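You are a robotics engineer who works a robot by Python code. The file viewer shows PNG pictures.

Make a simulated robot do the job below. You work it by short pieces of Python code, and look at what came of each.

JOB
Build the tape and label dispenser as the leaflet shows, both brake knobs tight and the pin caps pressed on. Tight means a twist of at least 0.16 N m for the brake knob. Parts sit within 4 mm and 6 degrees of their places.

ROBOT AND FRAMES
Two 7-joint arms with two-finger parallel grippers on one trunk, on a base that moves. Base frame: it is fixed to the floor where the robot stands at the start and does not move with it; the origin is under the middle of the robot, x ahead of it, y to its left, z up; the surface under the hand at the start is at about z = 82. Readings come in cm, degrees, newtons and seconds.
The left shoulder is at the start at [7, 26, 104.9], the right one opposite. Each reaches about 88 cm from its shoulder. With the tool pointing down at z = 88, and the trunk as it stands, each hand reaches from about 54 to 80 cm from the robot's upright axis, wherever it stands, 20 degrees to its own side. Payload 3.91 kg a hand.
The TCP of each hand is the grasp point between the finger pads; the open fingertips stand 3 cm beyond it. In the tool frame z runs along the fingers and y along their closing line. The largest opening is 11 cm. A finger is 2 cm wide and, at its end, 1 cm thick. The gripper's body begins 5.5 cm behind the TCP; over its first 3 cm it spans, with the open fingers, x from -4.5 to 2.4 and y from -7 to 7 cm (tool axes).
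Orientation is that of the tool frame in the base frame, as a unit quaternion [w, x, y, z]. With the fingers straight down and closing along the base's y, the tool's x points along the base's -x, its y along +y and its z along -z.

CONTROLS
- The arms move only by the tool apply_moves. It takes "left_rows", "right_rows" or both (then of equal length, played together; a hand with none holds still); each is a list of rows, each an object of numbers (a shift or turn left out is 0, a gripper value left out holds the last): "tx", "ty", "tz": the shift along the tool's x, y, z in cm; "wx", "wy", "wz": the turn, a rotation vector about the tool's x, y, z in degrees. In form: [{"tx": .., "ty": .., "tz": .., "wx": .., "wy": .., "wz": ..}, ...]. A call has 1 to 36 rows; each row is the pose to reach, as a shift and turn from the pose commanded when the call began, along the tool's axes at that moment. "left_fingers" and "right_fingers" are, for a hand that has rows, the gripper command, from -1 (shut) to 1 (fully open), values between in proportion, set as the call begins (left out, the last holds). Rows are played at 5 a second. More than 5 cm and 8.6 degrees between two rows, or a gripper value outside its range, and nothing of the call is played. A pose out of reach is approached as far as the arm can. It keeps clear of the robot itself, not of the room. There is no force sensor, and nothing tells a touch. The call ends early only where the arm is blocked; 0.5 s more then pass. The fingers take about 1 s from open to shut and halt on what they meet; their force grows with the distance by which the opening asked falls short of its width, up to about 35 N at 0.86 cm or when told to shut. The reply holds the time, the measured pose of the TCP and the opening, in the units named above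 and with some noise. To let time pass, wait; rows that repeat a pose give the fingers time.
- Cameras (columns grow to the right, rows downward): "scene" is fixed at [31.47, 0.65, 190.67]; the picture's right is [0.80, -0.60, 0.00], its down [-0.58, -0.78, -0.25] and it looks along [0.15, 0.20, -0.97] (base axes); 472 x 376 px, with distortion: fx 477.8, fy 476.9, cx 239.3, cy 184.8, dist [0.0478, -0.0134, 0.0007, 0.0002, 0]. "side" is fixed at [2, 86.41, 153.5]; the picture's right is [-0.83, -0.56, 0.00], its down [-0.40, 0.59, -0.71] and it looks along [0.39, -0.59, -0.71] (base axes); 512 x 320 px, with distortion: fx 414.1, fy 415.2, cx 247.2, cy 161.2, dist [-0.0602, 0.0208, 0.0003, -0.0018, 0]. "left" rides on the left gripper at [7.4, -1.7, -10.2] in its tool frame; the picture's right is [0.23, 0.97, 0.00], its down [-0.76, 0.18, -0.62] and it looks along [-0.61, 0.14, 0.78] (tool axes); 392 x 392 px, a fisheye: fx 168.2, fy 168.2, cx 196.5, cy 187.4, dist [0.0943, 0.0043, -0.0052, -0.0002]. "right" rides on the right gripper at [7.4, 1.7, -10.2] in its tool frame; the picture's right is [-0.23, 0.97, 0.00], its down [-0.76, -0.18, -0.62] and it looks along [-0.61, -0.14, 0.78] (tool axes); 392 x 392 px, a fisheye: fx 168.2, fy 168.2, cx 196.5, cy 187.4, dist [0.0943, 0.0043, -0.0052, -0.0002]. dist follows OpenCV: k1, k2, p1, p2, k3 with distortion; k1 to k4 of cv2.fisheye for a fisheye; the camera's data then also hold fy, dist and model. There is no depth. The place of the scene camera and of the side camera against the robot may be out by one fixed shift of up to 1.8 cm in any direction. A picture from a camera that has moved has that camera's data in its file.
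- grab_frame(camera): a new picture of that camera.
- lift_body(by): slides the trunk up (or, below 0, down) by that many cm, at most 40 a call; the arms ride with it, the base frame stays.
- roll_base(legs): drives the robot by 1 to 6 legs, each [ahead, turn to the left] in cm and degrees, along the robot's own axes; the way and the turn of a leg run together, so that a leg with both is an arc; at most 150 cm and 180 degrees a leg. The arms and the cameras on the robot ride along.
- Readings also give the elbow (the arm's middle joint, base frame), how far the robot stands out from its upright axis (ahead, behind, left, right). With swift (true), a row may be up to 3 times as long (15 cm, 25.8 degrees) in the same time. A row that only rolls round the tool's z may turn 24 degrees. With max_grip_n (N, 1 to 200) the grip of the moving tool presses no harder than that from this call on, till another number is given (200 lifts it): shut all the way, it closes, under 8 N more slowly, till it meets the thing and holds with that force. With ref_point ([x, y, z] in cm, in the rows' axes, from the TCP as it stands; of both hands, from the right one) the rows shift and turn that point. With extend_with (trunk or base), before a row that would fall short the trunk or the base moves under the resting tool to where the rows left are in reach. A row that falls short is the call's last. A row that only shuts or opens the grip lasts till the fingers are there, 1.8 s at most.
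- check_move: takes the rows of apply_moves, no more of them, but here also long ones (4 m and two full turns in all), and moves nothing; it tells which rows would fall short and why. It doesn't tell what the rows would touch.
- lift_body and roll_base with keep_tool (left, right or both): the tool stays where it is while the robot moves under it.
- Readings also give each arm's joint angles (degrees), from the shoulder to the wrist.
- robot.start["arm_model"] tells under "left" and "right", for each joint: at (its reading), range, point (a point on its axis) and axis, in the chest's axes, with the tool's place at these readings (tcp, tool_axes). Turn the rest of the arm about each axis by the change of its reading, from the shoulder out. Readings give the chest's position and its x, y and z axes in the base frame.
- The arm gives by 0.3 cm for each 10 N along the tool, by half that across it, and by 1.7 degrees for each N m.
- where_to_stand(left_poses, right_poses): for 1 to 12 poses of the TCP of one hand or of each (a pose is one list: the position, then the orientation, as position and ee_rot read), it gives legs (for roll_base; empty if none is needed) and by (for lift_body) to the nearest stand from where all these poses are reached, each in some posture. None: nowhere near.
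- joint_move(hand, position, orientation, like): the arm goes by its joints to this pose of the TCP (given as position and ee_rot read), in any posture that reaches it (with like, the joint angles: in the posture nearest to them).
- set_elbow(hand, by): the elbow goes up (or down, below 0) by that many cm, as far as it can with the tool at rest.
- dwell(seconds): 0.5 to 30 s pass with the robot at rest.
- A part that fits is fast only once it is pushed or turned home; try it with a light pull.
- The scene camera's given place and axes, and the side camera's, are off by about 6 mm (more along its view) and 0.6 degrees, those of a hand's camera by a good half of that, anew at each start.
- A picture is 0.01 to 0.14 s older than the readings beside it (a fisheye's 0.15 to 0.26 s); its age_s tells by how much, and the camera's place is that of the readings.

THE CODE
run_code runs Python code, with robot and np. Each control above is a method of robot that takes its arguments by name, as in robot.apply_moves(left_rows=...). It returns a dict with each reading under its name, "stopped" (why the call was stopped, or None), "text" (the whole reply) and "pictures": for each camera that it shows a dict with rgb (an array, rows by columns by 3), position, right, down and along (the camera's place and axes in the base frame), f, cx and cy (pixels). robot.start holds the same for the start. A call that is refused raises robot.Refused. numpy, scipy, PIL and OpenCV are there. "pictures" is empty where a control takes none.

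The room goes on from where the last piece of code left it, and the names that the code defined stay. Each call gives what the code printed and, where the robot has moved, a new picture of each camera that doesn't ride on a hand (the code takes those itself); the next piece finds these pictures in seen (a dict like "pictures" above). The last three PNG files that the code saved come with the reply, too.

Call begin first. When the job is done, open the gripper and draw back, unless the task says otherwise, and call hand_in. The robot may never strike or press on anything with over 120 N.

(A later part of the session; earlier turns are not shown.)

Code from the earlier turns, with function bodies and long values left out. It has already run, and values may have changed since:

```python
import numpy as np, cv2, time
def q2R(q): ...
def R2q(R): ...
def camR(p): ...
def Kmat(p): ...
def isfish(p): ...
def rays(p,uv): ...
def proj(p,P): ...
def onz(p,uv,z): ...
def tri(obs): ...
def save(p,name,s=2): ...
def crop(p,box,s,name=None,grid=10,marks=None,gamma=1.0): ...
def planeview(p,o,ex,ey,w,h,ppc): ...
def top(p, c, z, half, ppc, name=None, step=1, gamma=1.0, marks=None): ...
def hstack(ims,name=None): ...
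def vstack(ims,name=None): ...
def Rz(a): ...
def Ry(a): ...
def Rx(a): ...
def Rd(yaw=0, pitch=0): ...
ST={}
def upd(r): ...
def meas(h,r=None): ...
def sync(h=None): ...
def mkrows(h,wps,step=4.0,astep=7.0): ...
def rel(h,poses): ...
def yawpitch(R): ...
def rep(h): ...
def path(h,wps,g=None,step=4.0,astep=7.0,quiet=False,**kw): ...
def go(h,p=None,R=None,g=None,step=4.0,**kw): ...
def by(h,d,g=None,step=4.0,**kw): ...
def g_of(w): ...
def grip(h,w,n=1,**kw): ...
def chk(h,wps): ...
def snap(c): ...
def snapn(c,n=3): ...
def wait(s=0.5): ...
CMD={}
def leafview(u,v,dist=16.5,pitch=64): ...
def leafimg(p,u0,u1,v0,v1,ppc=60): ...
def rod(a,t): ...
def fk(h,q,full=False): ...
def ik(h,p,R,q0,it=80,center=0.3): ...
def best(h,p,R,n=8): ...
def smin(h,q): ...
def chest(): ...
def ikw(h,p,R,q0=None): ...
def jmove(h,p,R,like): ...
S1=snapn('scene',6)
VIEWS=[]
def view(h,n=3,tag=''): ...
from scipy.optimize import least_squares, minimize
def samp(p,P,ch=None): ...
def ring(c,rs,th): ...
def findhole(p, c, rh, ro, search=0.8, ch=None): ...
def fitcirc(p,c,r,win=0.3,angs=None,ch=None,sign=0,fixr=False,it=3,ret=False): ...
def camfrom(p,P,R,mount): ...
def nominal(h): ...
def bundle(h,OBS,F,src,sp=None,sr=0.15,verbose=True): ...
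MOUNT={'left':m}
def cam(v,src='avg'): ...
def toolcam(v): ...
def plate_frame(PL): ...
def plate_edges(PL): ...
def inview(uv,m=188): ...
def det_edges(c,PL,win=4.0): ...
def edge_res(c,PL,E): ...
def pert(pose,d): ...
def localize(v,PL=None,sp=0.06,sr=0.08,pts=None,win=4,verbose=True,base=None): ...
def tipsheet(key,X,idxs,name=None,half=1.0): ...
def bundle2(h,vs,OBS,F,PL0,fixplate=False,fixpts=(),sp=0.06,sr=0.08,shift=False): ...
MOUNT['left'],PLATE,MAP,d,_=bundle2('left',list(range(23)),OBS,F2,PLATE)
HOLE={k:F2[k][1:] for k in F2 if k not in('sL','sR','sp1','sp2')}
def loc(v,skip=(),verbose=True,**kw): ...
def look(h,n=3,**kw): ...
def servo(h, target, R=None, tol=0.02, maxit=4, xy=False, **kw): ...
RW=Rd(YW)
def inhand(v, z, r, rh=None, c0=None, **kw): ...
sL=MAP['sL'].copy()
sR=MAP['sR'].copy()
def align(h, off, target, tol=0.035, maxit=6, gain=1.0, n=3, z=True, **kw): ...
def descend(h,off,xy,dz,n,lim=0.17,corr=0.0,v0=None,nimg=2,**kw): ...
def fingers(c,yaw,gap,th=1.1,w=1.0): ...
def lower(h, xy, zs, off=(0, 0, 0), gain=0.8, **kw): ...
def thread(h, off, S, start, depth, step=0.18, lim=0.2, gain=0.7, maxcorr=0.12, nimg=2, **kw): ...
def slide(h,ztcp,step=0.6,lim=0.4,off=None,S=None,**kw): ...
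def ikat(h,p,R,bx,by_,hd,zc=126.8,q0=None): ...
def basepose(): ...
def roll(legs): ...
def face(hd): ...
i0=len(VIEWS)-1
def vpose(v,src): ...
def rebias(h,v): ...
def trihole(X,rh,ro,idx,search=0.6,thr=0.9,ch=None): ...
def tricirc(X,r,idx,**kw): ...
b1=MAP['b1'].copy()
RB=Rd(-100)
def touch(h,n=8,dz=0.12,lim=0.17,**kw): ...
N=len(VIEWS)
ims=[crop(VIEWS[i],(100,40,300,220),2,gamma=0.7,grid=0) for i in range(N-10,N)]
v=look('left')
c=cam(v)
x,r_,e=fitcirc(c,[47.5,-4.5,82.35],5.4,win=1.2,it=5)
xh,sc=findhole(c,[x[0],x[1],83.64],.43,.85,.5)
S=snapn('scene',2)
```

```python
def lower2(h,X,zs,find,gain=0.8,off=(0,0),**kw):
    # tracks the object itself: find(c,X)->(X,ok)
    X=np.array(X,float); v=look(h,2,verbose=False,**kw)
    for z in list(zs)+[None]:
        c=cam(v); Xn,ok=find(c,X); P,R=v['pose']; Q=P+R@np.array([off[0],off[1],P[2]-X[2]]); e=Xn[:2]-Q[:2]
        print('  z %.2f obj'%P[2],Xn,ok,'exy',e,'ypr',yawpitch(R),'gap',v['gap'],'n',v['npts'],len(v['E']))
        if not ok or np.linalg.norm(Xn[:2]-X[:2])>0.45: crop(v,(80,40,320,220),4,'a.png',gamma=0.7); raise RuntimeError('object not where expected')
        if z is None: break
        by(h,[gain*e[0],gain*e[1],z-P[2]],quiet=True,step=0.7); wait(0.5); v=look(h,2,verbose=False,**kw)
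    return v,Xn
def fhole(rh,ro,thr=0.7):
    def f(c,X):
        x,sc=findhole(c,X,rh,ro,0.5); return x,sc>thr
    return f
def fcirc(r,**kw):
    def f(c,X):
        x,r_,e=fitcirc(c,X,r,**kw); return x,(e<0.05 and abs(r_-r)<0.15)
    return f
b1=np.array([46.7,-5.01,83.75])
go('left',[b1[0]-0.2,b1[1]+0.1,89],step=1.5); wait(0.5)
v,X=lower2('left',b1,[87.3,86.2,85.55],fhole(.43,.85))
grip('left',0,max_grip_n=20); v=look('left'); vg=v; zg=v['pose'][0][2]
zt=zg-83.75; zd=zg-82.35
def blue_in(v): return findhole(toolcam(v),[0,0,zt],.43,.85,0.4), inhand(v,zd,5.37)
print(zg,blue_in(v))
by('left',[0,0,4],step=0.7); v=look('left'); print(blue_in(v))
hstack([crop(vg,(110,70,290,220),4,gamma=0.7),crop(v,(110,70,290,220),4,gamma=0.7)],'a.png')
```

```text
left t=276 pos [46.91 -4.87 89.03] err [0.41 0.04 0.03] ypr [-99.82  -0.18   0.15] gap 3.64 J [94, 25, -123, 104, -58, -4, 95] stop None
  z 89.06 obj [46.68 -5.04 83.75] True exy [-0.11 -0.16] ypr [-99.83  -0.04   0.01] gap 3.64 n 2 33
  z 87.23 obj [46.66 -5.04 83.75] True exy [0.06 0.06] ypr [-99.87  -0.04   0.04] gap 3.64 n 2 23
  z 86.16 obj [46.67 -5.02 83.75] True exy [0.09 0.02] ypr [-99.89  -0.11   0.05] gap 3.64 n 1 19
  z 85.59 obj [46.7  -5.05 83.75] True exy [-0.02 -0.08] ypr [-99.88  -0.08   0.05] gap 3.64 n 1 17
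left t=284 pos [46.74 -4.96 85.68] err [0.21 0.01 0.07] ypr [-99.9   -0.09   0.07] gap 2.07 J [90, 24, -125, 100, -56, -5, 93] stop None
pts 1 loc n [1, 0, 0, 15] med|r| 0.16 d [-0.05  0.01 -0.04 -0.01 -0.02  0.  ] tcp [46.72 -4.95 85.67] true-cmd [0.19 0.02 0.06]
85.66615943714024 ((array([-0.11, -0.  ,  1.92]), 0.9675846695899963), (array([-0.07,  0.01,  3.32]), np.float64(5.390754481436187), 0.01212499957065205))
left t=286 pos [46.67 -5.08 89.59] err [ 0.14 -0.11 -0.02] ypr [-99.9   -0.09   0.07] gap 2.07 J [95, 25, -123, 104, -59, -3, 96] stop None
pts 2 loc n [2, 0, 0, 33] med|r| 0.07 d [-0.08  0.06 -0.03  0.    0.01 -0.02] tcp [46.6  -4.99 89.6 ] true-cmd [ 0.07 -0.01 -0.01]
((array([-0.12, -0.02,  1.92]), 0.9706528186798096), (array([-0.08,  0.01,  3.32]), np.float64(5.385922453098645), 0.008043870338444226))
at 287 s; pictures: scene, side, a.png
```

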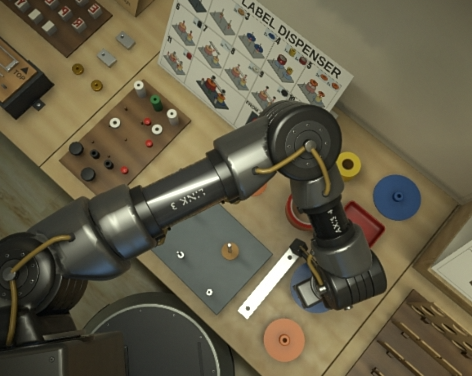

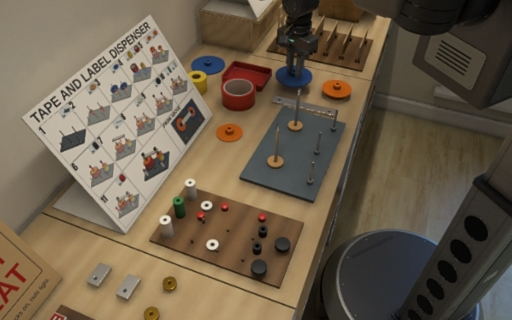

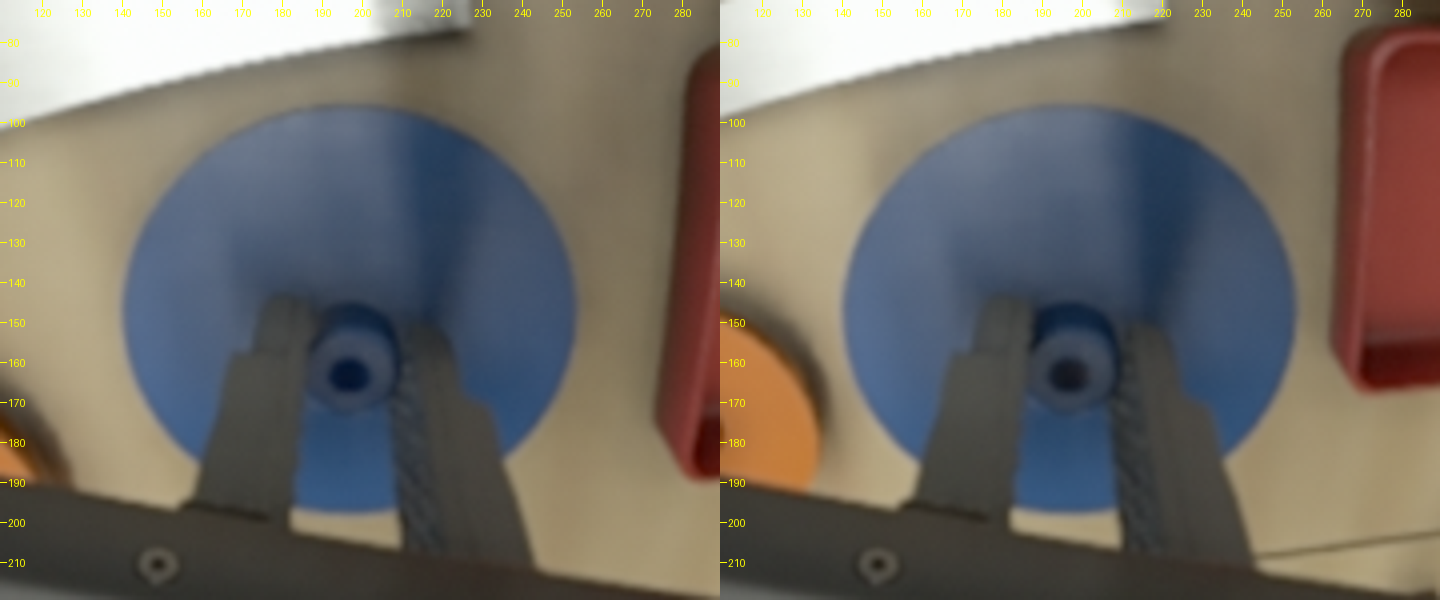

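```python
for k in ('h1','h2','ob'): HOLE.pop(k)
go('left',[45,-2,105],Rd(-115),step=2.5)
face(15)
go('left',[sL[0],sL[1],102],RW,step=2.5); wait(1); v=look('left'); rebias('left',v)
go('left',[sL[0],sL[1],100.4],RW,step=0.6); wait(0.7); v=look('left'); print(blue_in(v))
crop(v,(60,0,340,220),4,'a.png',gamma=0.7,marks=v['E'][:,2:])
```

```text
left t=288 pos [ 45.05  -1.95 105.02] err [0.05 0.05 0.02] ypr [-114.91   -0.12   -0.19] gap 2.07 J [115, 32, -119, 120, -67, 12, 89] stop None
base [-6.05  0.02] 15.23 [-6.12, -0.01, 15.4] took 2.8
left t=292 pos [ 32.32  34.04 104.96] err [ 0.11  0.08 -0.04] ypr [-71.04   0.04  -0.25] gap 2.07 J [115, 32, -118, 120, -67, 11, 89] stop None
left t=293 pos [ 33.89  25.91 101.97] err [ 0.06 -0.04 -0.03] ypr [-79.29   0.25   0.06] gap 2.07 J [109, 20, -115, 118, -65, 8, 91] stop None
pts 1 loc n [16, 67, 42, 0] med|r| 0.06 d [ 0.02  0.04 -0.02  0.05 -0.01  0.08] tcp [ 33.9   25.93 101.97] true-cmd [ 0.07 -0.02 -0.03]
left t=296 pos [ 33.73  26.05 100.38] err [-0.1   0.1  -0.02] ypr [-79.7   -0.2   -0.47] gap 2.07 J [108, 19, -117, 117, -64, 6, 90] stop None
pts 1 loc n [15, 62, 42, 0] med|r| 0.06 d [ 0.01  0.02 -0.    0.01  0.01  0.01] tcp [ 33.77  26.03 100.43] true-cmd [-0.06  0.08  0.03]
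((array([-0.  , -0.03,  1.92]), 0.7617102265357971), (array([-0.11,  0.01,  3.32]), np.float64(5.384512674276418), 0.01072003816366518))
at 297 s; pictures: scene, side, a.png
```

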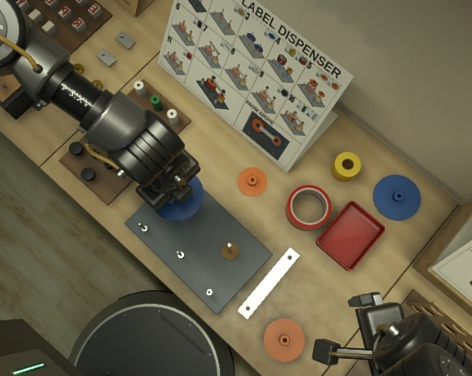

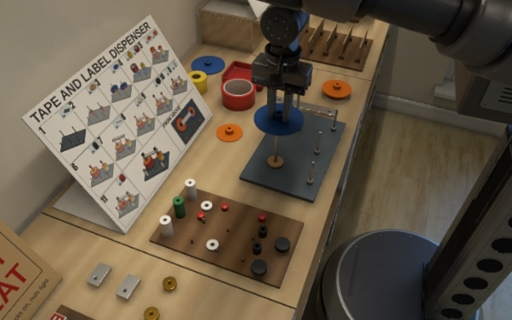

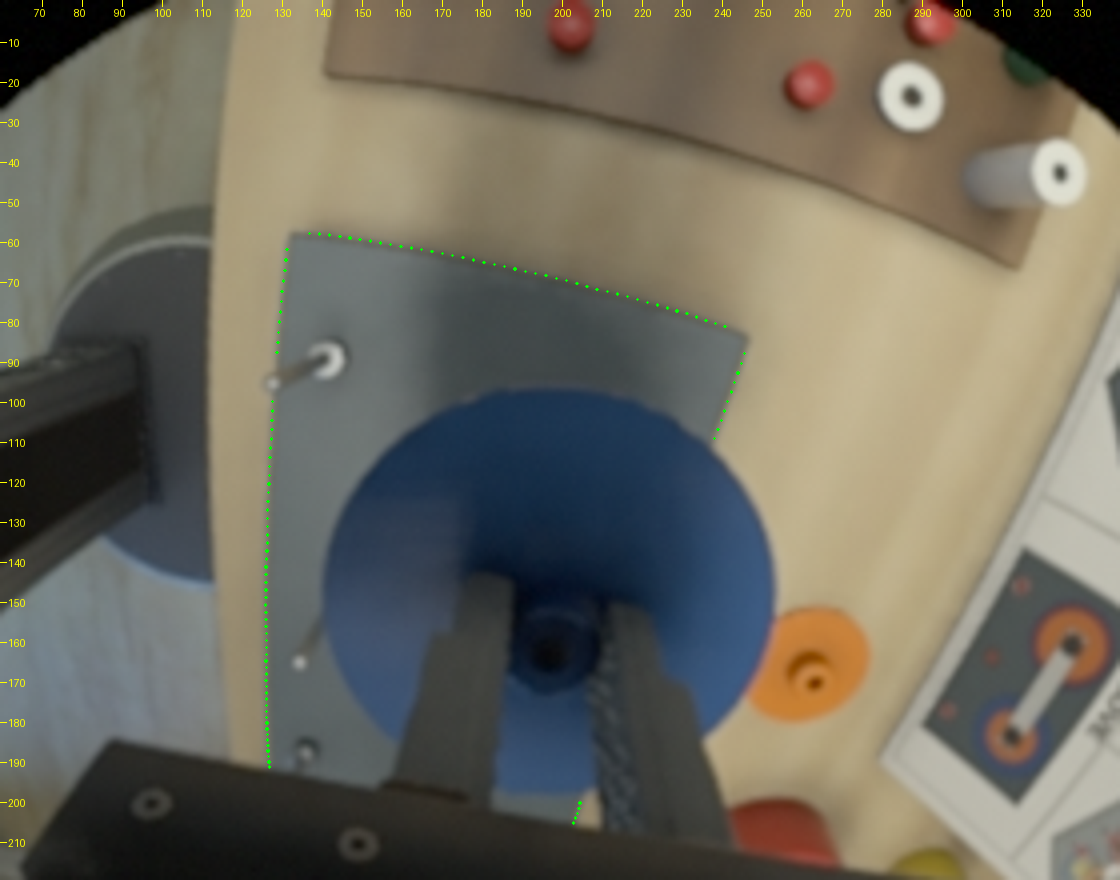

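```python
print(yawpitch(v['pose'][1]))
def trim(h,v,R):
    CMD[h]=(CMD[h][0],v['pose'][1].copy()); go(h,None,R,quiet=True)
off=[-0.10,0.01,zd+0.3]
v,ok=thread('left',off,sL,0.8,2.4)
print(blue_in(v)); crop(v,(120,80,280,210),6,'a.png',gamma=0.6)
```

```text
[-79.65  -0.23  -0.35]
  h 0.82 lag 0.00 exy [-0.01  0.15] ypr [-79.65  -0.26  -0.4 ] gap 2.07 n 1 118
  h 0.66 lag 0.02 exy [ 0.05 -0.04] ypr [-79.65  -0.25  -0.42] gap 2.07 n 1 118
  h 0.52 lag 0.05 exy [-0.04  0.02] ypr [-79.66  -0.26  -0.4 ] gap 2.07 n 1 117
  h 0.28 lag -0.01 exy [-0.   0.1] ypr [-79.63  -0.23  -0.41] gap 2.07 n 1 115
  h 0.25 lag -0.04 exy [ 0.01 -0.06] ypr [-79.65  -0.23  -0.39] gap 2.07 n 1 117
  h 0.09 lag -0.02 exy [0.03 0.  ] ypr [-79.66  -0.27  -0.4 ] gap 2.07 n 1 115
  h -0.06 lag 0.02 exy [-0.05  0.09] ypr [-79.63  -0.24  -0.39] gap 2.07 n 1 114
  h -0.28 lag -0.02 exy [-0.06 -0.05] ypr [-79.64  -0.23  -0.4 ] gap 2.07 n 1 115
  h -0.43 lag 0.02 exy [-0.01  0.04] ypr [-79.67  -0.27  -0.38] gap 2.07 n 1 112
  h -0.55 lag 0.07 exy [ 0.04 -0.03] ypr [-79.65  -0.23  -0.35] gap 2.07 n 1 112
  h -0.79 lag 0.01 exy [ 0.01 -0.03] ypr [-79.66  -0.26  -0.37] gap 2.07 n 1 110
  h -0.93 lag 0.06 exy [-0.   -0.03] ypr [-79.65  -0.25  -0.37] gap 2.07 n 1 110
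  h -1.17 lag -0.01 exy [-0.02 -0.02] ypr [-79.68  -0.24  -0.38] gap 2.07 n 1 108
  h -1.30 lag 0.04 exy [-0.04 -0.03] ypr [-79.67  -0.23  -0.39] gap 2.07 n 1 108
  h -1.57 lag -0.05 exy [0.04 0.03] ypr [-79.69  -0.25  -0.3 ] gap 2.07 n 1 108
  h -1.79 lag -0.09 exy [0.03 0.03] ypr [-79.67  -0.3   -0.38] gap 2.07 n 1 106
  h -1.96 lag -0.08 exy [0.   0.03] ypr [-79.68  -0.3   -0.34] gap 2.07 n 1 106
  h -2.12 lag -0.06 exy [0.04 0.01] ypr [-79.7   -0.18  -0.28] gap 2.07 n 1 105
  h -2.25 lag -0.01 exy [0.03 0.01] ypr [-79.67  -0.28  -0.36] gap 2.07 n 1 106
  h -2.47 lag -0.09 exy [ 0.03 -0.  ] ypr [-79.69  -0.15  -0.29] gap 2.07 n 1 104
((array([0.33, 0.7 , 1.92]), 0.5588492751121521), (array([-0.1 ,  0.01,  3.32]), np.float64(5.38327962109395), 0.012982815690127048))
at 319 s; pictures: scene, side, a.png
```

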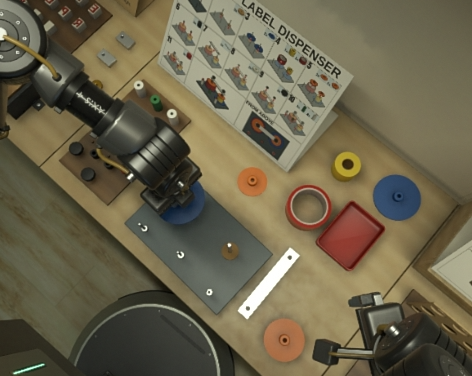

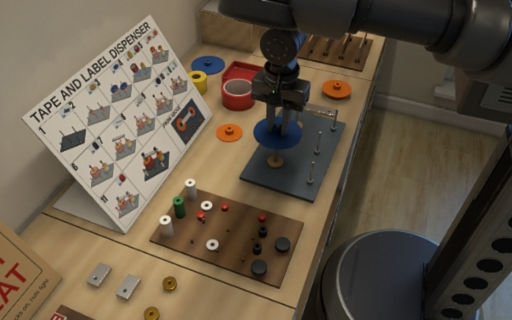

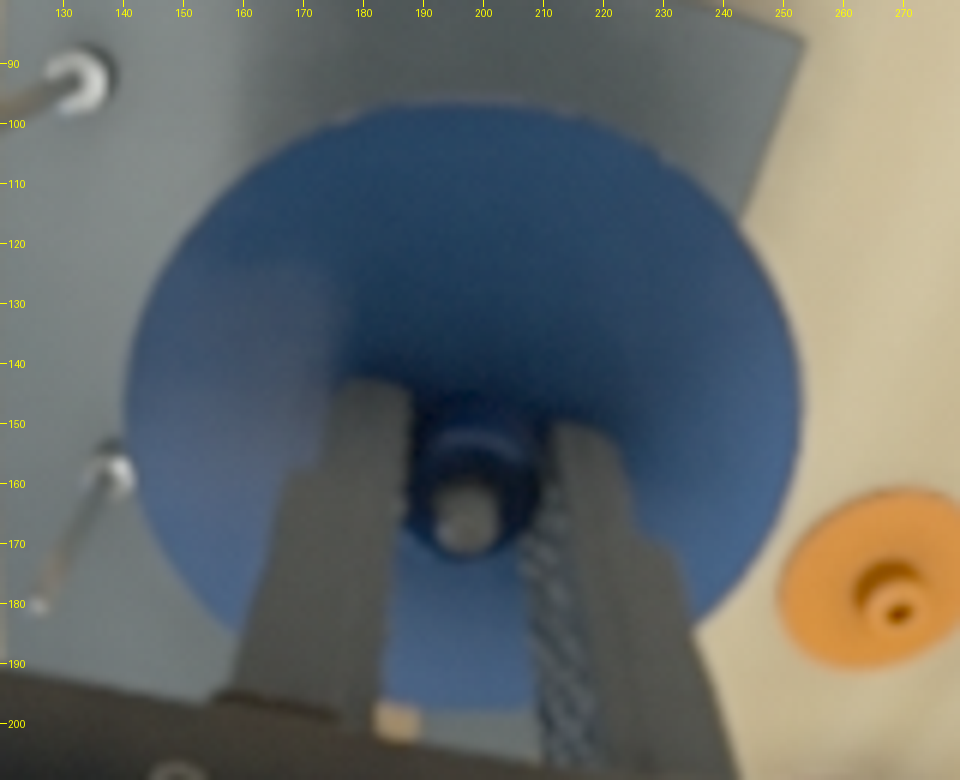

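```python
v,ok=slide('left',90.45,off=off,S=sL)
if ok:
    grip('left',4.5,max_grip_n=200); wait(0.7); v=look('left'); c=cam(v); print(fitcirc(c,[sL[0],sL[1],84.3],5.38))
    crop(v,(100,60,300,220),5,'a.png',gamma=0.7)
    by('left',[0,0,12],step=2.5)
```

```text
tcp [33.81 26.06 96.04] lag 0.09 gap 2.07
  tcp [33.84 26.07 95.41] lag 0.06 gap 2.07
  tcp [33.82 26.07 94.79] lag 0.04 gap 2.07
  tcp [33.81 26.06 94.17] lag 0.03 gap 2.07
  tcp [33.83 26.07 93.68] lag 0.13 gap 2.07
  tcp [33.86 26.06 92.94] lag -0.01 gap 2.07
  tcp [33.81 26.07 92.35] lag 0.00 gap 2.07
  tcp [33.83 26.07 91.72] lag -0.03 gap 2.07
  tcp [33.82 26.07 91.04] lag -0.10 gap 2.07
  tcp [33.8  26.07 90.47] lag -0.09 gap 2.07
left t=333 pos [33.69 26.22 90.46] err [-0.21  0.09 -0.13] ypr [-79.7   -0.03  -0.32] gap 4.46 J [96, 17, -122, 110, -60, -4, 85] stop None
pts 1 loc n [17, 39, 42, 0] med|r| 0.05 d [ 0.07 -0.1  -0.06 -0.01  0.    0.01] tcp [33.74 26.13 90.46] true-cmd [-0.16  0.   -0.13]
(array([33.86, 25.85, 84.3 ]), np.float64(5.47944828684056), 0.012248419527957743)
left t=336 pos [ 33.99  26.33 102.37] err [ 0.09  0.2  -0.22] ypr [-79.7   -0.03  -0.32] gap 4.46 J [110, 20, -115, 117, -65, 9, 90] stop None
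at 336 s; pictures: scene, side, a.png
```

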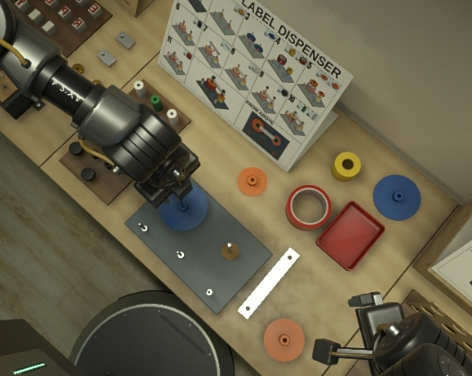

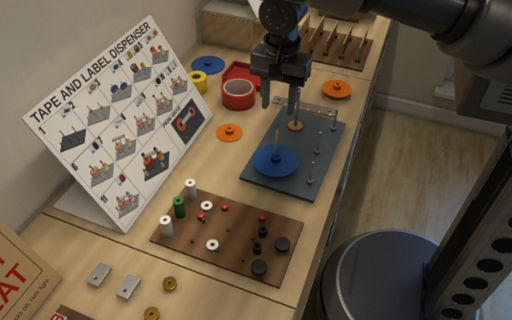

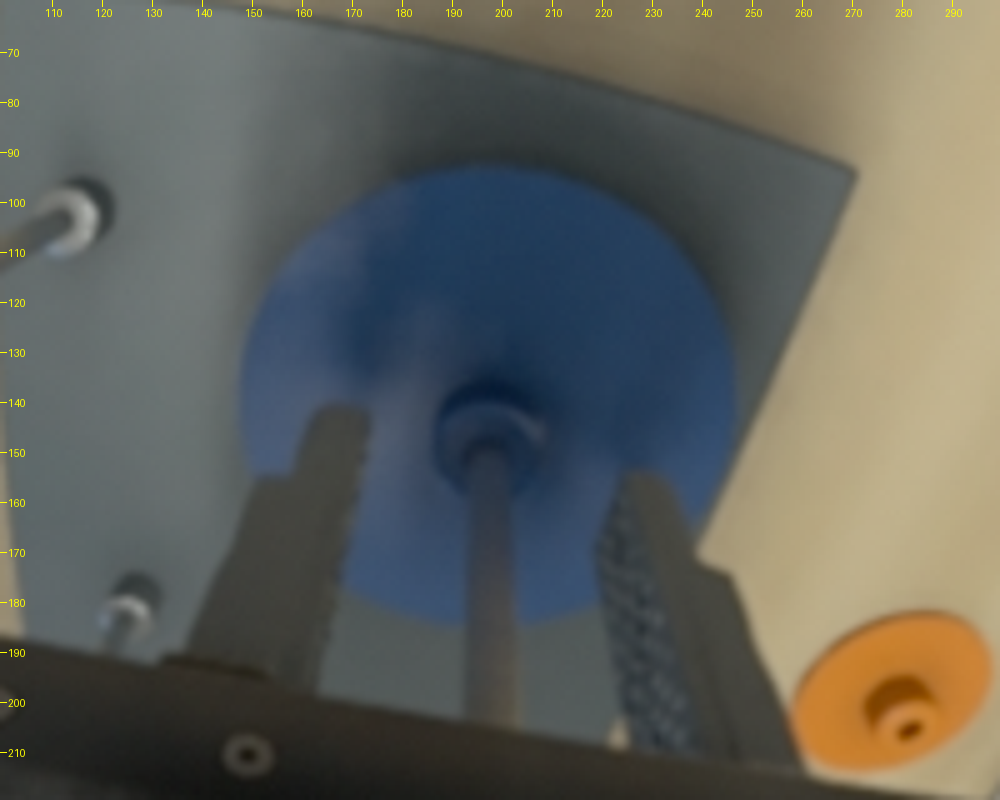

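```python
i1=len(VIEWS)
for yaw in (-20,-90,-160):
    go('left',[34,26,100.5],Rd(yaw),step=3,quiet=True); wait(0.5); v=look('left')
I=range(i1,i1+3)
tricirc(np.r_[sL[:2],84.5],5.38,I); tricirc(np.r_[sR[:2],84.1],1.89,I)
def fitcirc3(c,X,r,**kw):
    # circle of known radius with free centre and normal
    x,r_,e,pts=fitcirc(c,X,r,ret=True,**kw); P=np.c_[pts,np.full(len(pts),X[2])]; return c['position'],(P-c['position'])/np.linalg.norm(P-c['position'],axis=1)[:,None]
def circ3(idx,X,r,fixr=False,**kw):
    D=[fitcirc3(cam(VIEWS[i]),X,r,**kw) for i in idx]
    def f(x):
        n=np.array([x[3],x[4],1.]); o=[]
        for C,d in D:
            t=((x[:3]-C)@n)/(d@n); o.append(np.linalg.norm(C+d*t[:,None]-x[:3],axis=1)-(r if fixr else x[5]))
        return np.concatenate(o)
    s=least_squares(f,np.r_[X,0,0,r],loss='cauchy',f_scale=0.025); print('centre',s.x[:3],'tilt deg',np.degrees(s.x[3:5]),'r %.3f'%s.x[5],'res %.3f'%np.median(np.abs(s.fun))); return s.x
circ3(I,np.r_[sL[:2],84.5],5.38)
circ3(range(i0,i0+7),np.r_[48.15,-9.32,82.35],5.38)
D=snapn('side',4); crop(D,(230,95,350,205),10,'a.png',gamma=0.7)
```

```text
pts 5 loc n [47, 70, 42, 39] med|r| 0.04 d [-0.03 -0.04  0.02 -0.03  0.    0.02] tcp [ 34.02  25.9  100.42] true-cmd [ 0.02 -0.1  -0.08]
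pts 1 loc n [40, 48, 42, 0] med|r| 0.06 d [ 0.04 -0.01  0.02 -0.   -0.03  0.04] tcp [ 33.89  26.   100.47] true-cmd [-0.11  0.   -0.03]
pts 1 loc n [70, 32, 42, 38] med|r| 0.04 d [ 0.02  0.01 -0.05 -0.01 -0.02 -0.05] tcp [ 33.85  26.01 100.39] true-cmd [-0.15  0.01 -0.11]
[33.8  25.95 84.62] [0.017, 0.021, 0.014] [5.38 5.39 5.37]
[36.46 11.84 84.2 ] [0.016, 0.011, 0.013] [1.89 1.91 1.89]
centre [33.79 25.96 84.63] tilt deg [-0.42  0.26] r 5.370 res 0.013
centre [48.15 -9.31 82.15] tilt deg [-0.2   0.23] r 5.437 res 0.027
at 346 s; pictures: scene, side, a.png
```

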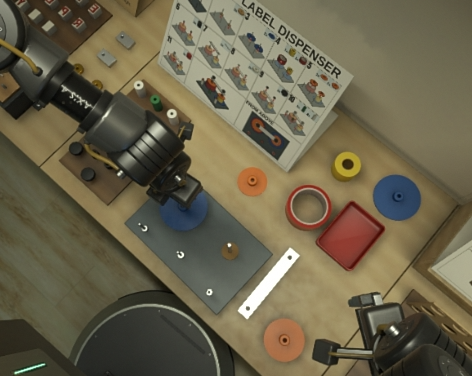

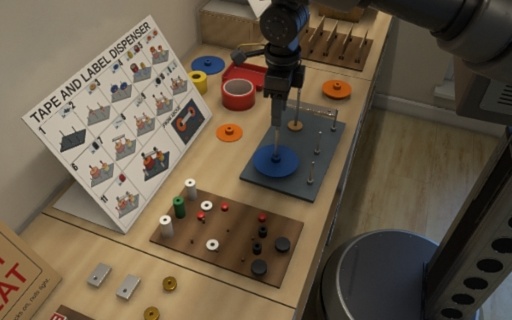

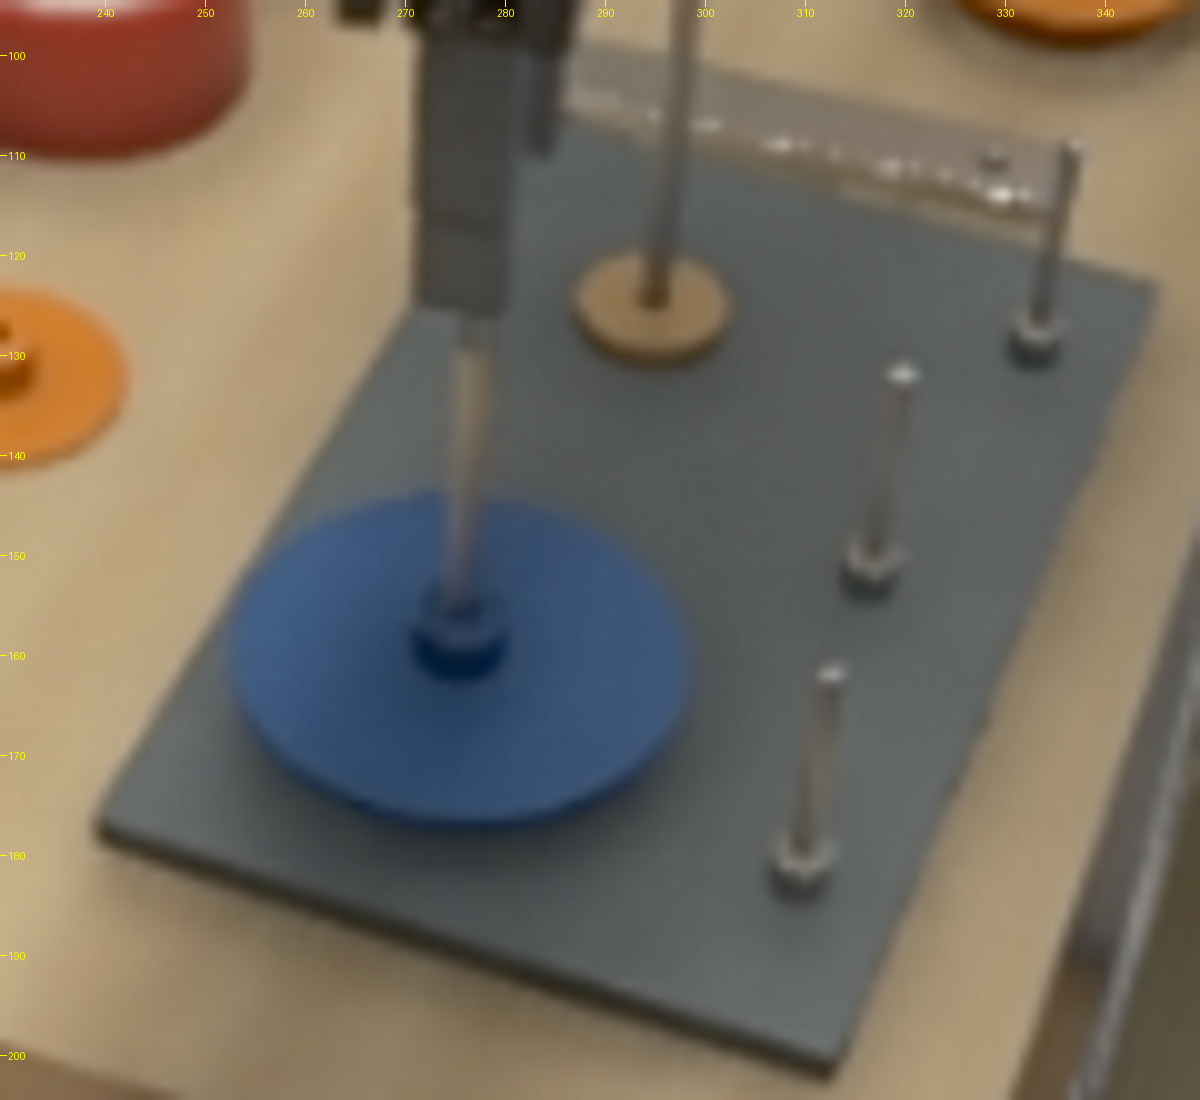

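```python
eu=np.array([np.cos(np.radians(10.38)),np.sin(np.radians(10.38)),0])
P=onz(S1,[[1375/3,615/3],[1020/3,338/3]],82); print(P,P@eu, 'scene offset check',onz(S1,[[252.3,180.3]],83.7),MAP['os'])
I=[i0,i0+1,i0+2,i0+6]
b2=tricirc(np.array([73.7,-0.8,82.4]),5.38,I,win=0.9)
ye=tricirc(np.array([68.8,11.9,87]),1.25,I,win=0.5)
rd=tricirc(np.array([56,9.3,87]),4.8,I,win=0.3)
top(cam(VIEWS[i0]),(75,2),82,(12,14),30,'a.png',gamma=0.7,step=2)
for st in [(6,0,-20,126.8),(7,0,-15,126.8),(8,0,-15,126.8)]:
    for z in (85.5,100):
        q,e,m,s=ikat('left',[73.7,-0.8,z],Rd(0),*st,q0=[90,15,-110,70,-65,5,140]); p,R,pts,_=fk('left',q,True); A=Rz(st[2]); W=pts@A.T+[st[0],st[1],st[3]]
        print(st,q.round(),round(e,2),round(m),round(s,2),'elbow',W[3],'w5',W[4],'u',(W@eu)[3:])
```

```text
[[ 85.82 -10.66  82.  ]
 [ 78.7   23.21  82.  ]] [82.49 81.6 ] scene offset check [[50.96 21.91 83.7 ]] [50.15 22.04 83.68]
[71.77  0.1  85.  ] [0.001, 0.001] [4.98 4.99]
[68.97 11.91 86.82] [0.003, 0.003] [1.18 1.23]
[56.    9.35 86.86] [0.022, 0.001, 0.021] [4.79 4.81 4.81]
(6, 0, -20, 126.8) [ 76.  14. -91.  44. -77.  -6. 139.] 0.0 7 0.19 elbow [ 57.7   15.27 117.73] w5 [ 74.31  -0.28 112.21] u [59.5  73.04 72.35 72.34]
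(6, 0, -20, 126.8) [  97.   17. -109.   63.  -78.   14.  156.] 0.0 6 0.25 elbow [ 58.97  17.49 130.49] w5 [ 72.01  -1.55 126.53] u [61.16 70.55 72.35 72.34]
(7, 0, -15, 126.8) [ 75.   4. -88.  32. -78.  -8. 132.] 0.0 6 0.13 elbow [ 55.88  13.32 117.38] w5 [ 74.44   0.04 112.17] u [57.36 73.23 72.35 72.34]
(7, 0, -15, 126.8) [  97.    9. -109.   56.  -78.   15.  153.] 0.0 6 0.22 elbow [ 57.69  16.52 130.16] w5 [ 71.86  -1.75 126.47] u [59.72 70.37 72.35 72.34]
(8, 0, -15, 126.8) [ 76.   7. -91.  40. -78.  -7. 138.] 0.0 6 0.17 elbow [ 57.32  14.96 117.48] w5 [ 74.42  -0.14 112.19] u [59.08 73.18 72.35 72.34]
(8, 0, -15, 126.8) [  97.   10. -109.   61.  -78.   14.  156.] 0.0 6 0.24 elbow [ 58.81  17.41 130.4 ] w5 [ 71.94  -1.59 126.51] u [60.99 70.47 72.35 72.34]
at 346 s; pictures: a.png
```

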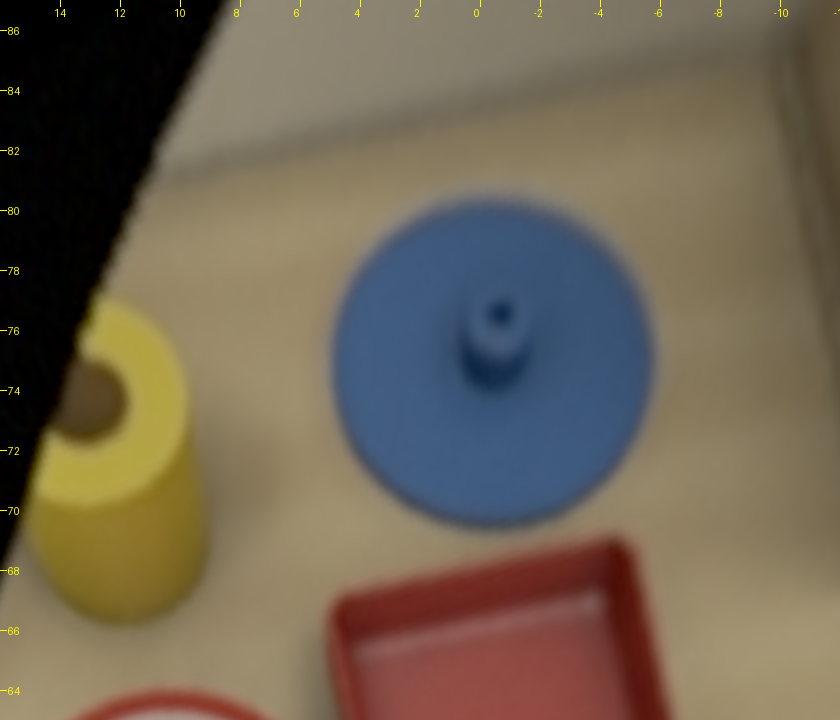

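```python
for st in [(2,0,-20,126.8),(4,0,-15,126.8),(4,0,-20,126.8),(6,0,-15,126.8)]:
  for yaw in (0,-20):
    for z in (85.5,100):
        q,e,m,s=ikat('left',[74.6,-0.3,z],Rd(yaw,15),*st,q0=[90,15,-110,70,-65,5,140]); p,R,pts,_=fk('left',q,True); A=Rz(st[2]); W=pts@A.T+[st[0],st[1],st[3]]
        print(st,yaw,q.round(),round(e,2),round(m),round(s,2),'elbow',W[3],'u',(W@eu)[3:])
for yaw in (-79.6,-40):
  for z in (90.5,101):
    q,e,m,s=ikat('left',[sR[0],sR[1],z],Rd(yaw,15),-6,0,15); print(q.round(),round(e,2),round(m),round(s,2))
```

```text
(2, 0, -20, 126.8) 0 [ 62.  16. -52.  46. -74. -48. 120.] 0.0 10 0.25 elbow [ 51.92  18.04 111.38] u [54.32 70.74 68.48 69.88]
(2, 0, -20, 126.8) 0 [ 93.  21. -99.  64. -77.  -7. 154.] 0.0 7 0.29 elbow [ 55.31  19.33 128.18] u [57.88 67.45 68.49 69.88]
(2, 0, -20, 126.8) -20 [ 70.  21. -77.  52. -68. -24. 112.] 0.0 16 0.26 elbow [ 53.46  20.08 114.91] u [56.2  70.02 69.08 70.31]
(2, 0, -20, 126.8) -20 [  94.   24. -101.   68.  -72.   -4.  134.] 0.0 12 0.31 elbow [ 55.39  21.49 128.5 ] u [58.35 67.84 69.08 70.31]
(4, 0, -15, 126.8) 0 [ 61.   9. -46.  44. -73. -55. 114.] 0.0 11 0.24 elbow [ 51.23  18.01 110.24] u [53.63 70.83 68.48 69.88]
(4, 0, -15, 126.8) 0 [ 93.  14. -99.  62. -77.  -7. 153.] 0.0 7 0.28 elbow [ 55.21  19.28 128.07] u [57.78 67.44 68.49 69.88]
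(4, 0, -15, 126.8) -20 [ 70.  14. -76.  49. -68. -26. 111.] 0.0 16 0.25 elbow [ 53.26  20.05 114.55] u [56.01 70.17 69.08 70.31]
(4, 0, -15, 126.8) -20 [  93.   17. -100.   66.  -72.   -4.  134.] 0.0 12 0.3 elbow [ 55.37  21.48 128.48] u [58.33 67.81 69.08 70.31]
(4, 0, -20, 126.8) 0 [ 66.  19. -67.  55. -76. -38. 134.] 0.0 8 0.29 elbow [ 54.66  19.49 112.82] u [57.28 70.68 68.49 69.88]
(4, 0, -20, 126.8) 0 [  94.   22. -101.   72.  -77.   -8.  159.] 0.0 7 0.33 elbow [ 57.34  20.4  128.76] u [60.08 67.49 68.49 69.88]
(4, 0, -20, 126.8) -20 [ 70.  23. -81.  60. -68. -24. 120.] 0.0 16 0.31 elbow [ 55.58  21.56 115.12] u [58.55 70.21 69.08 70.31]
(4, 0, -20, 126.8) -20 [  94.   25. -102.   75.  -72.   -5.  139.] 0.0 12 0.34 elbow [ 57.36  22.57 128.93] u [60.49 68.   69.08 70.31]
(6, 0, -15, 126.8) 0 [ 65.  12. -63.  52. -76. -43. 130.] 0.0 8 0.27 elbow [ 54.2   19.41 111.96] u [56.81 70.99 68.49 69.88]
(6, 0, -15, 126.8) 0 [  94.   15. -100.   69.  -77.   -7.  159.] 0.0 7 0.32 elbow [ 57.29  20.38 128.68] u [60.02 67.47 68.49 69.88]
(6, 0, -15, 126.8) -20 [ 70.  16. -81.  58. -69. -26. 119.] 0.0 15 0.3 elbow [ 55.45  21.57 114.79] u [58.43 70.33 69.08 70.31]
(6, 0, -15, 126.8) -20 [  94.   18. -101.   73.  -72.   -5.  140.] 0.0 12 0.33 elbow [ 57.38  22.58 128.93] u [60.51 67.96 69.08 70.31]
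[  84.   11. -104.  103.  -61.   -8.   85.] 0.0 23 0.44
[  99.   11. -104.  111.  -61.    3.   96.] 0.0 23 0.44
[  84.    8. -105.  108.  -65.  -21.  132.] 0.0 19 0.42
[ 101.    8. -105.  116.  -64.   -8.  142.] 0.0 20 0.44
at 346 s; pictures: none, as the robot has not moved
```

```python
go('left',[36,22,106],Rd(-20),step=3)
face(0); roll([[10,0]]); face(-20)
print(CMD['left'][0],yawpitch(CMD['left'][1]))
RP=Rd(-15,15)
chk('left',[([62,0,103],RP),([73,0,96],RP),([74.6,-0.3,85.6],RP)])
path('left',[([62,0,103],RP),([72,0,95],RP)],step=2.5,g=g_of(3.6)); wait(1)
v=look('left'); c=cam(v); x,r_,e=fitcirc(c,[74.6,-0.3,82.38],5.38,win=0.8,it=5); print(x,r_,e,findhole(c,[x[0],x[1],83.78],.43,.85,.5))
save(v,'a.png',2); print(ST['r']['left_elbow'])
```

```text
left t=351 pos [ 35.99  21.92 106.02] err [-0.01 -0.08  0.02] ypr [-20.15  -0.27   0.19] gap 4.46 J [111, 14, -108, 112, -71, 14, 151] stop None
base [-6.15 -0.15] -0.02 [-6.27, -0.03, 0.2] took 1.5
left t=353 pos [ 40.23  10.02 106.11] err [0.09 0.06 0.11] ypr [-35.53  -0.36   0.  ] gap 4.46 J [111, 14, -108, 112, -70, 14, 151] stop None
base [ 3.6 -0. ] 0.07 [3.33, -0.02, -0.0] took 1.8
left t=356 pos [ 50.    10.15 106.03] err [ 0.12 -0.04  0.03] ypr [-35.38  -0.22  -0.07] gap 4.46 J [111, 14, -108, 112, -71, 14, 151] stop None
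base [3.61 0.06] -20.15 [3.83, 0.21, -20.1] took 1.9
left t=358 pos [ 50.69  -6.43 106.01] err [ 0.13 -0.05  0.01] ypr [-55.44  -0.3   -0.16] gap 4.46 J [111, 14, -108, 112, -71, 14, 151] stop None
[ 50.56  -6.38 106.  ] [-55.39   0.    -0.  ]
every row is in reach
left t=362 pos [72.04 -0.01 95.  ] err [ 0.04 -0.01  0.  ] ypr [-15.17  14.48   0.07] gap 3.58 J [92, 25, -107, 79, -66, -8, 149] stop None
pts 0 loc n [0, 0, 0, 0] med|r| -1.00 d [0. 0. 0. 0. 0. 0.] tcp [72.   -0.08 95.06] true-cmd [-0.   -0.08  0.06]
[74.79 -0.4  82.38] 5.403740023932443 0.026153367606787548 (array([74.88, -0.41, 83.78]), 0.9782832860946655)
[57.06, 22.43, 127.27]
at 363 s; pictures: scene, side, a.png
```

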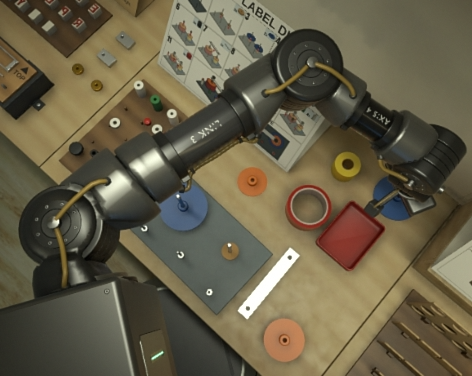

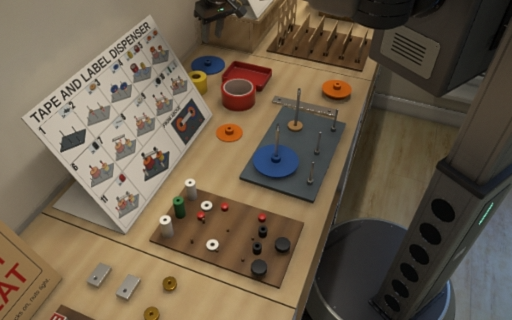

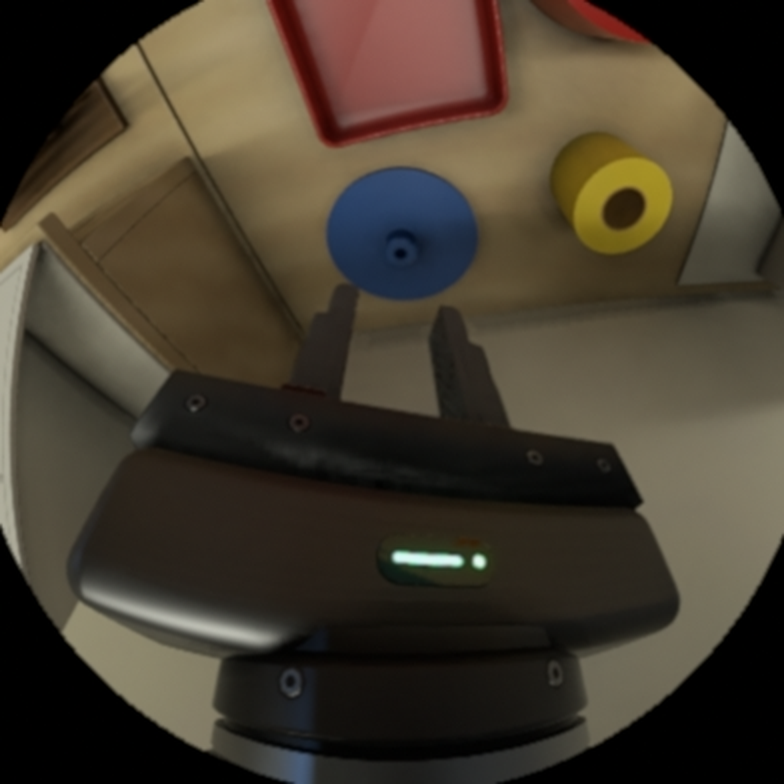

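```python
def lower2(h,X,zs,find,gain=0.8,off=(0,0,2.5),**kw):
    X=np.array(X,float); v=look(h,2,verbose=False,**kw)
    for z in list(zs)+[None]:
        c=cam(v); Xn,ok=find(c,X); P,R=v['pose']; Q=P+R@np.array(off,float); e=Xn[:2]-Q[:2]
        print('  z %.2f obj'%P[2],Xn,ok,'exy',e,'ypr',yawpitch(R),'gap',v['gap'],'n',v['npts'],len(v['E']))
        if not ok or np.linalg.norm(Xn[:2]-X[:2])>0.45: crop(v,(80,40,320,220),4,'a.png',gamma=0.7); raise RuntimeError('object not where expected')
        if z is None: break
        by(h,[gain*e[0],gain*e[1],z-P[2]],quiet=True,step=0.7); wait(0.5); v=look(h,2,verbose=False,**kw)
    return v,Xn
b2=np.array([74.83,-0.4,83.78])
T=b2-RP@[0,0,2.55]; go('left',[T[0],T[1],89.5],Rd(-15,15.5),step=1.2); wait(0.5)
v,X=lower2('left',b2,[87.5,86.5,85.9],fhole(.43,.85),off=(0,0,2.55))
print(fitcirc(cam(v),[X[0],X[1],82.38],5.38),ST['r']['left_elbow'])
v,ok=touch('left',n=6)
print(fitcirc(cam(v),[X[0],X[1],82.38],5.38))
crop(v,(110,70,290,220),6,'a.png',gamma=0.7)
```

```text
left t=365 pos [74.24 -0.37 89.54] err [ 0.05 -0.14  0.04] ypr [-15.02  15.02   0.36] gap 3.58 J [86, 22, -109, 68, -60, -8, 142] stop None
  z 89.56 obj [74.8  -0.38 83.78] True exy [-0.01  0.13] ypr [-15.04  15.17   0.3 ] gap 3.58 n 0 0
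  z 87.49 obj [74.86 -0.45 83.78] True exy [-0.15 -0.1 ] ypr [-15.    15.14   0.27] gap 3.58 n 0 0
  z 86.55 obj [74.88 -0.44 83.78] True exy [-0.06  0.11] ypr [-15.03  15.16   0.27] gap 3.58 n 0 0
  z 85.83 obj [74.83 -0.41 83.78] True exy [ 0.09 -0.03] ypr [-15.04  15.16   0.28] gap 3.58 n 0 0
(array([74.71, -0.4 , 82.38]), np.float64(5.399167560838889), 0.026838132926132907) [56.62, 20.09, 121.16]
  z 85.81 cmd 85.68 lag 0.09 n 0 0 gap 3.58
  z 85.60 cmd 85.56 lag 0.01 n 0 0 gap 3.58
  z 85.58 cmd 85.44 lag 0.10 n 0 0 gap 3.55
  z 85.50 cmd 85.32 lag 0.14 n 0 0 gap 3.55
  z 85.51 cmd 85.20 lag 0.27 n 0 0 gap 3.59
(array([74.75, -0.38, 82.38]), np.float64(5.380915954015813), 0.03149523336492788)
at 377 s; pictures: scene, side, a.png
```

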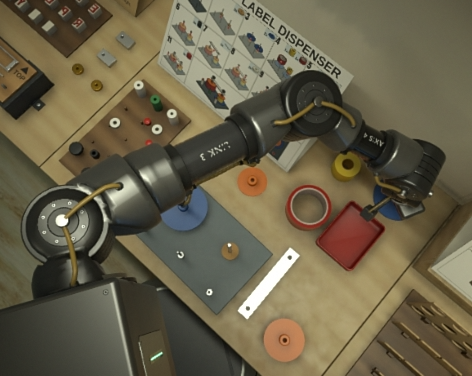

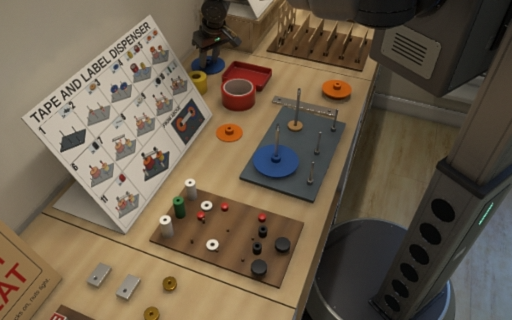

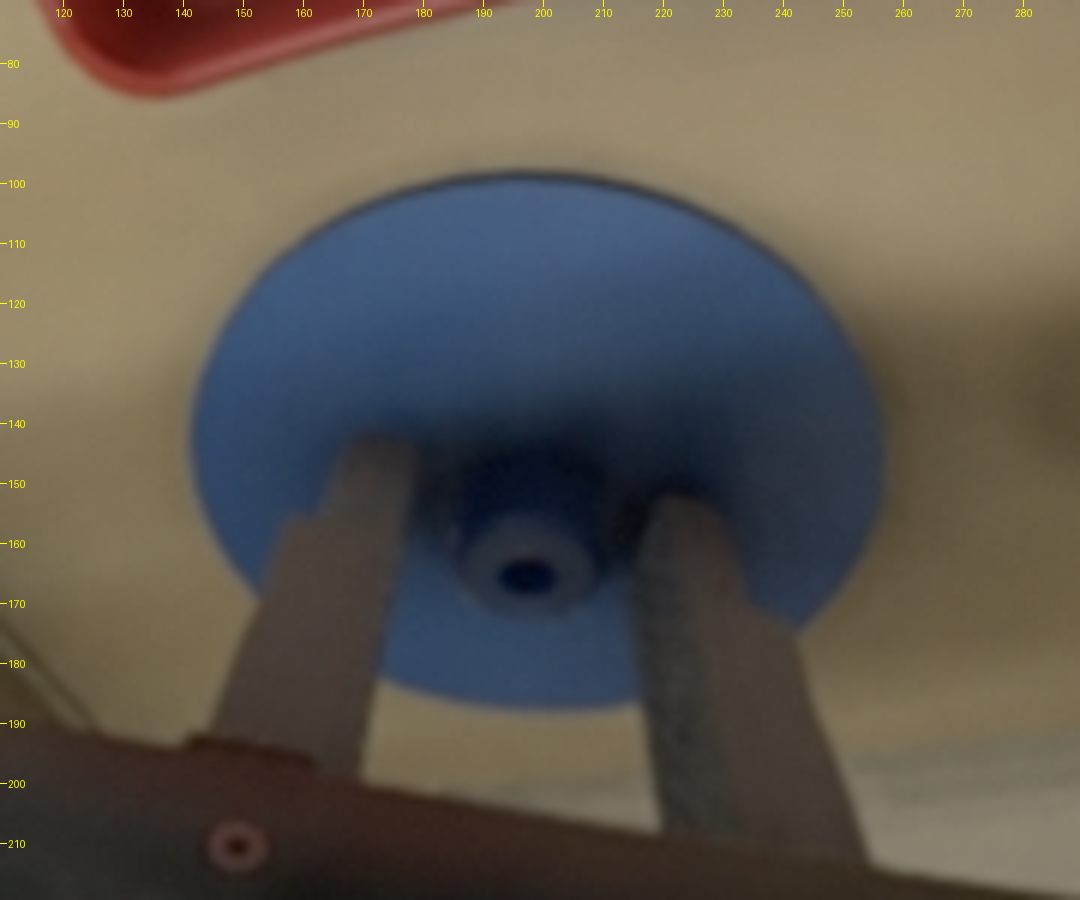

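```python
by('left',[0.03,0,0.42],quiet=True); wait(0.5)
grip('left',0,max_grip_n=20); v=look('left'); vg=v; c=cam(v); P,R=v['pose']
far=np.r_[np.arange(-115,116,4)]-15
xd,r_,e=fitcirc(c,[74.8,-0.4,82.38],5.38,angs=far); xh,sc=findhole(c,[xd[0],xd[1],83.78],.43,.85,.4); print(P,xd,r_,e,xh,sc)
Rrel=R.copy()  # world orientation of the tool when the part is level
def partcam(v): return camfrom(v,np.zeros(3),Rrel,MOUNT[v['h']])
qh=xh-P; qd=xd-P; print(qh,qd)
by('left',[-0.5,0,3],step=0.7); v=look('left'); pc=partcam(v)
print(findhole(pc,qh,.43,.85,.4),fitcirc(pc,qd,5.38,angs=far))
path('left',[([68,-2,98],None),([52,-4,106],Rd(-60,15.2))],step=2.5)
hstack([crop(vg,(110,70,290,220),4,gamma=0.7),crop(v,(110,70,290,220),4,gamma=0.7)],'a.png')
```

```text
left t=379 pos [74.23 -0.21 85.56] err [ 0.19 -0.1  -0.06] ypr [-15.05  15.16   0.15] gap 2.07 J [81, 21, -109, 65, -57, -10, 140] stop None
pts 0 loc n [0, 0, 0, 0] med|r| -1.00 d [0. 0. 0. 0. 0. 0.] tcp [74.16 -0.18 85.57] true-cmd [ 0.12 -0.07 -0.05]
[74.16 -0.18 85.57] [74.9  -0.35 82.38] 5.372669488059362 0.008017695049080675 [74.94 -0.38 83.78] 0.8914639949798584
[ 0.78 -0.2  -1.79] [ 0.74 -0.17 -3.19]
left t=381 pos [73.66 -0.16 88.65] err [ 0.12 -0.05  0.03] ypr [-15.05  15.16   0.15] gap 2.06 J [86, 23, -109, 70, -60, -9, 143] stop None
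pts 0 loc n [0, 0, 0, 0] med|r| -1.00 d [0. 0. 0. 0. 0. 0.] tcp [73.62 -0.12 88.6 ] true-cmd [ 0.08 -0.   -0.02]
(array([ 0.77, -0.21, -1.79]), 0.8451560139656067) (array([ 0.75, -0.18, -3.19]), np.float64(5.3648353322023175), 0.007930759717832192)
left t=385 pos [ 52.14  -4.12 106.09] err [ 0.14 -0.12  0.09] ypr [-60.16  14.98   0.04] gap 2.06 J [106, 26, -102, 124, -70, -3, 148] stop None
at 385 s; pictures: scene, side, a.png
```

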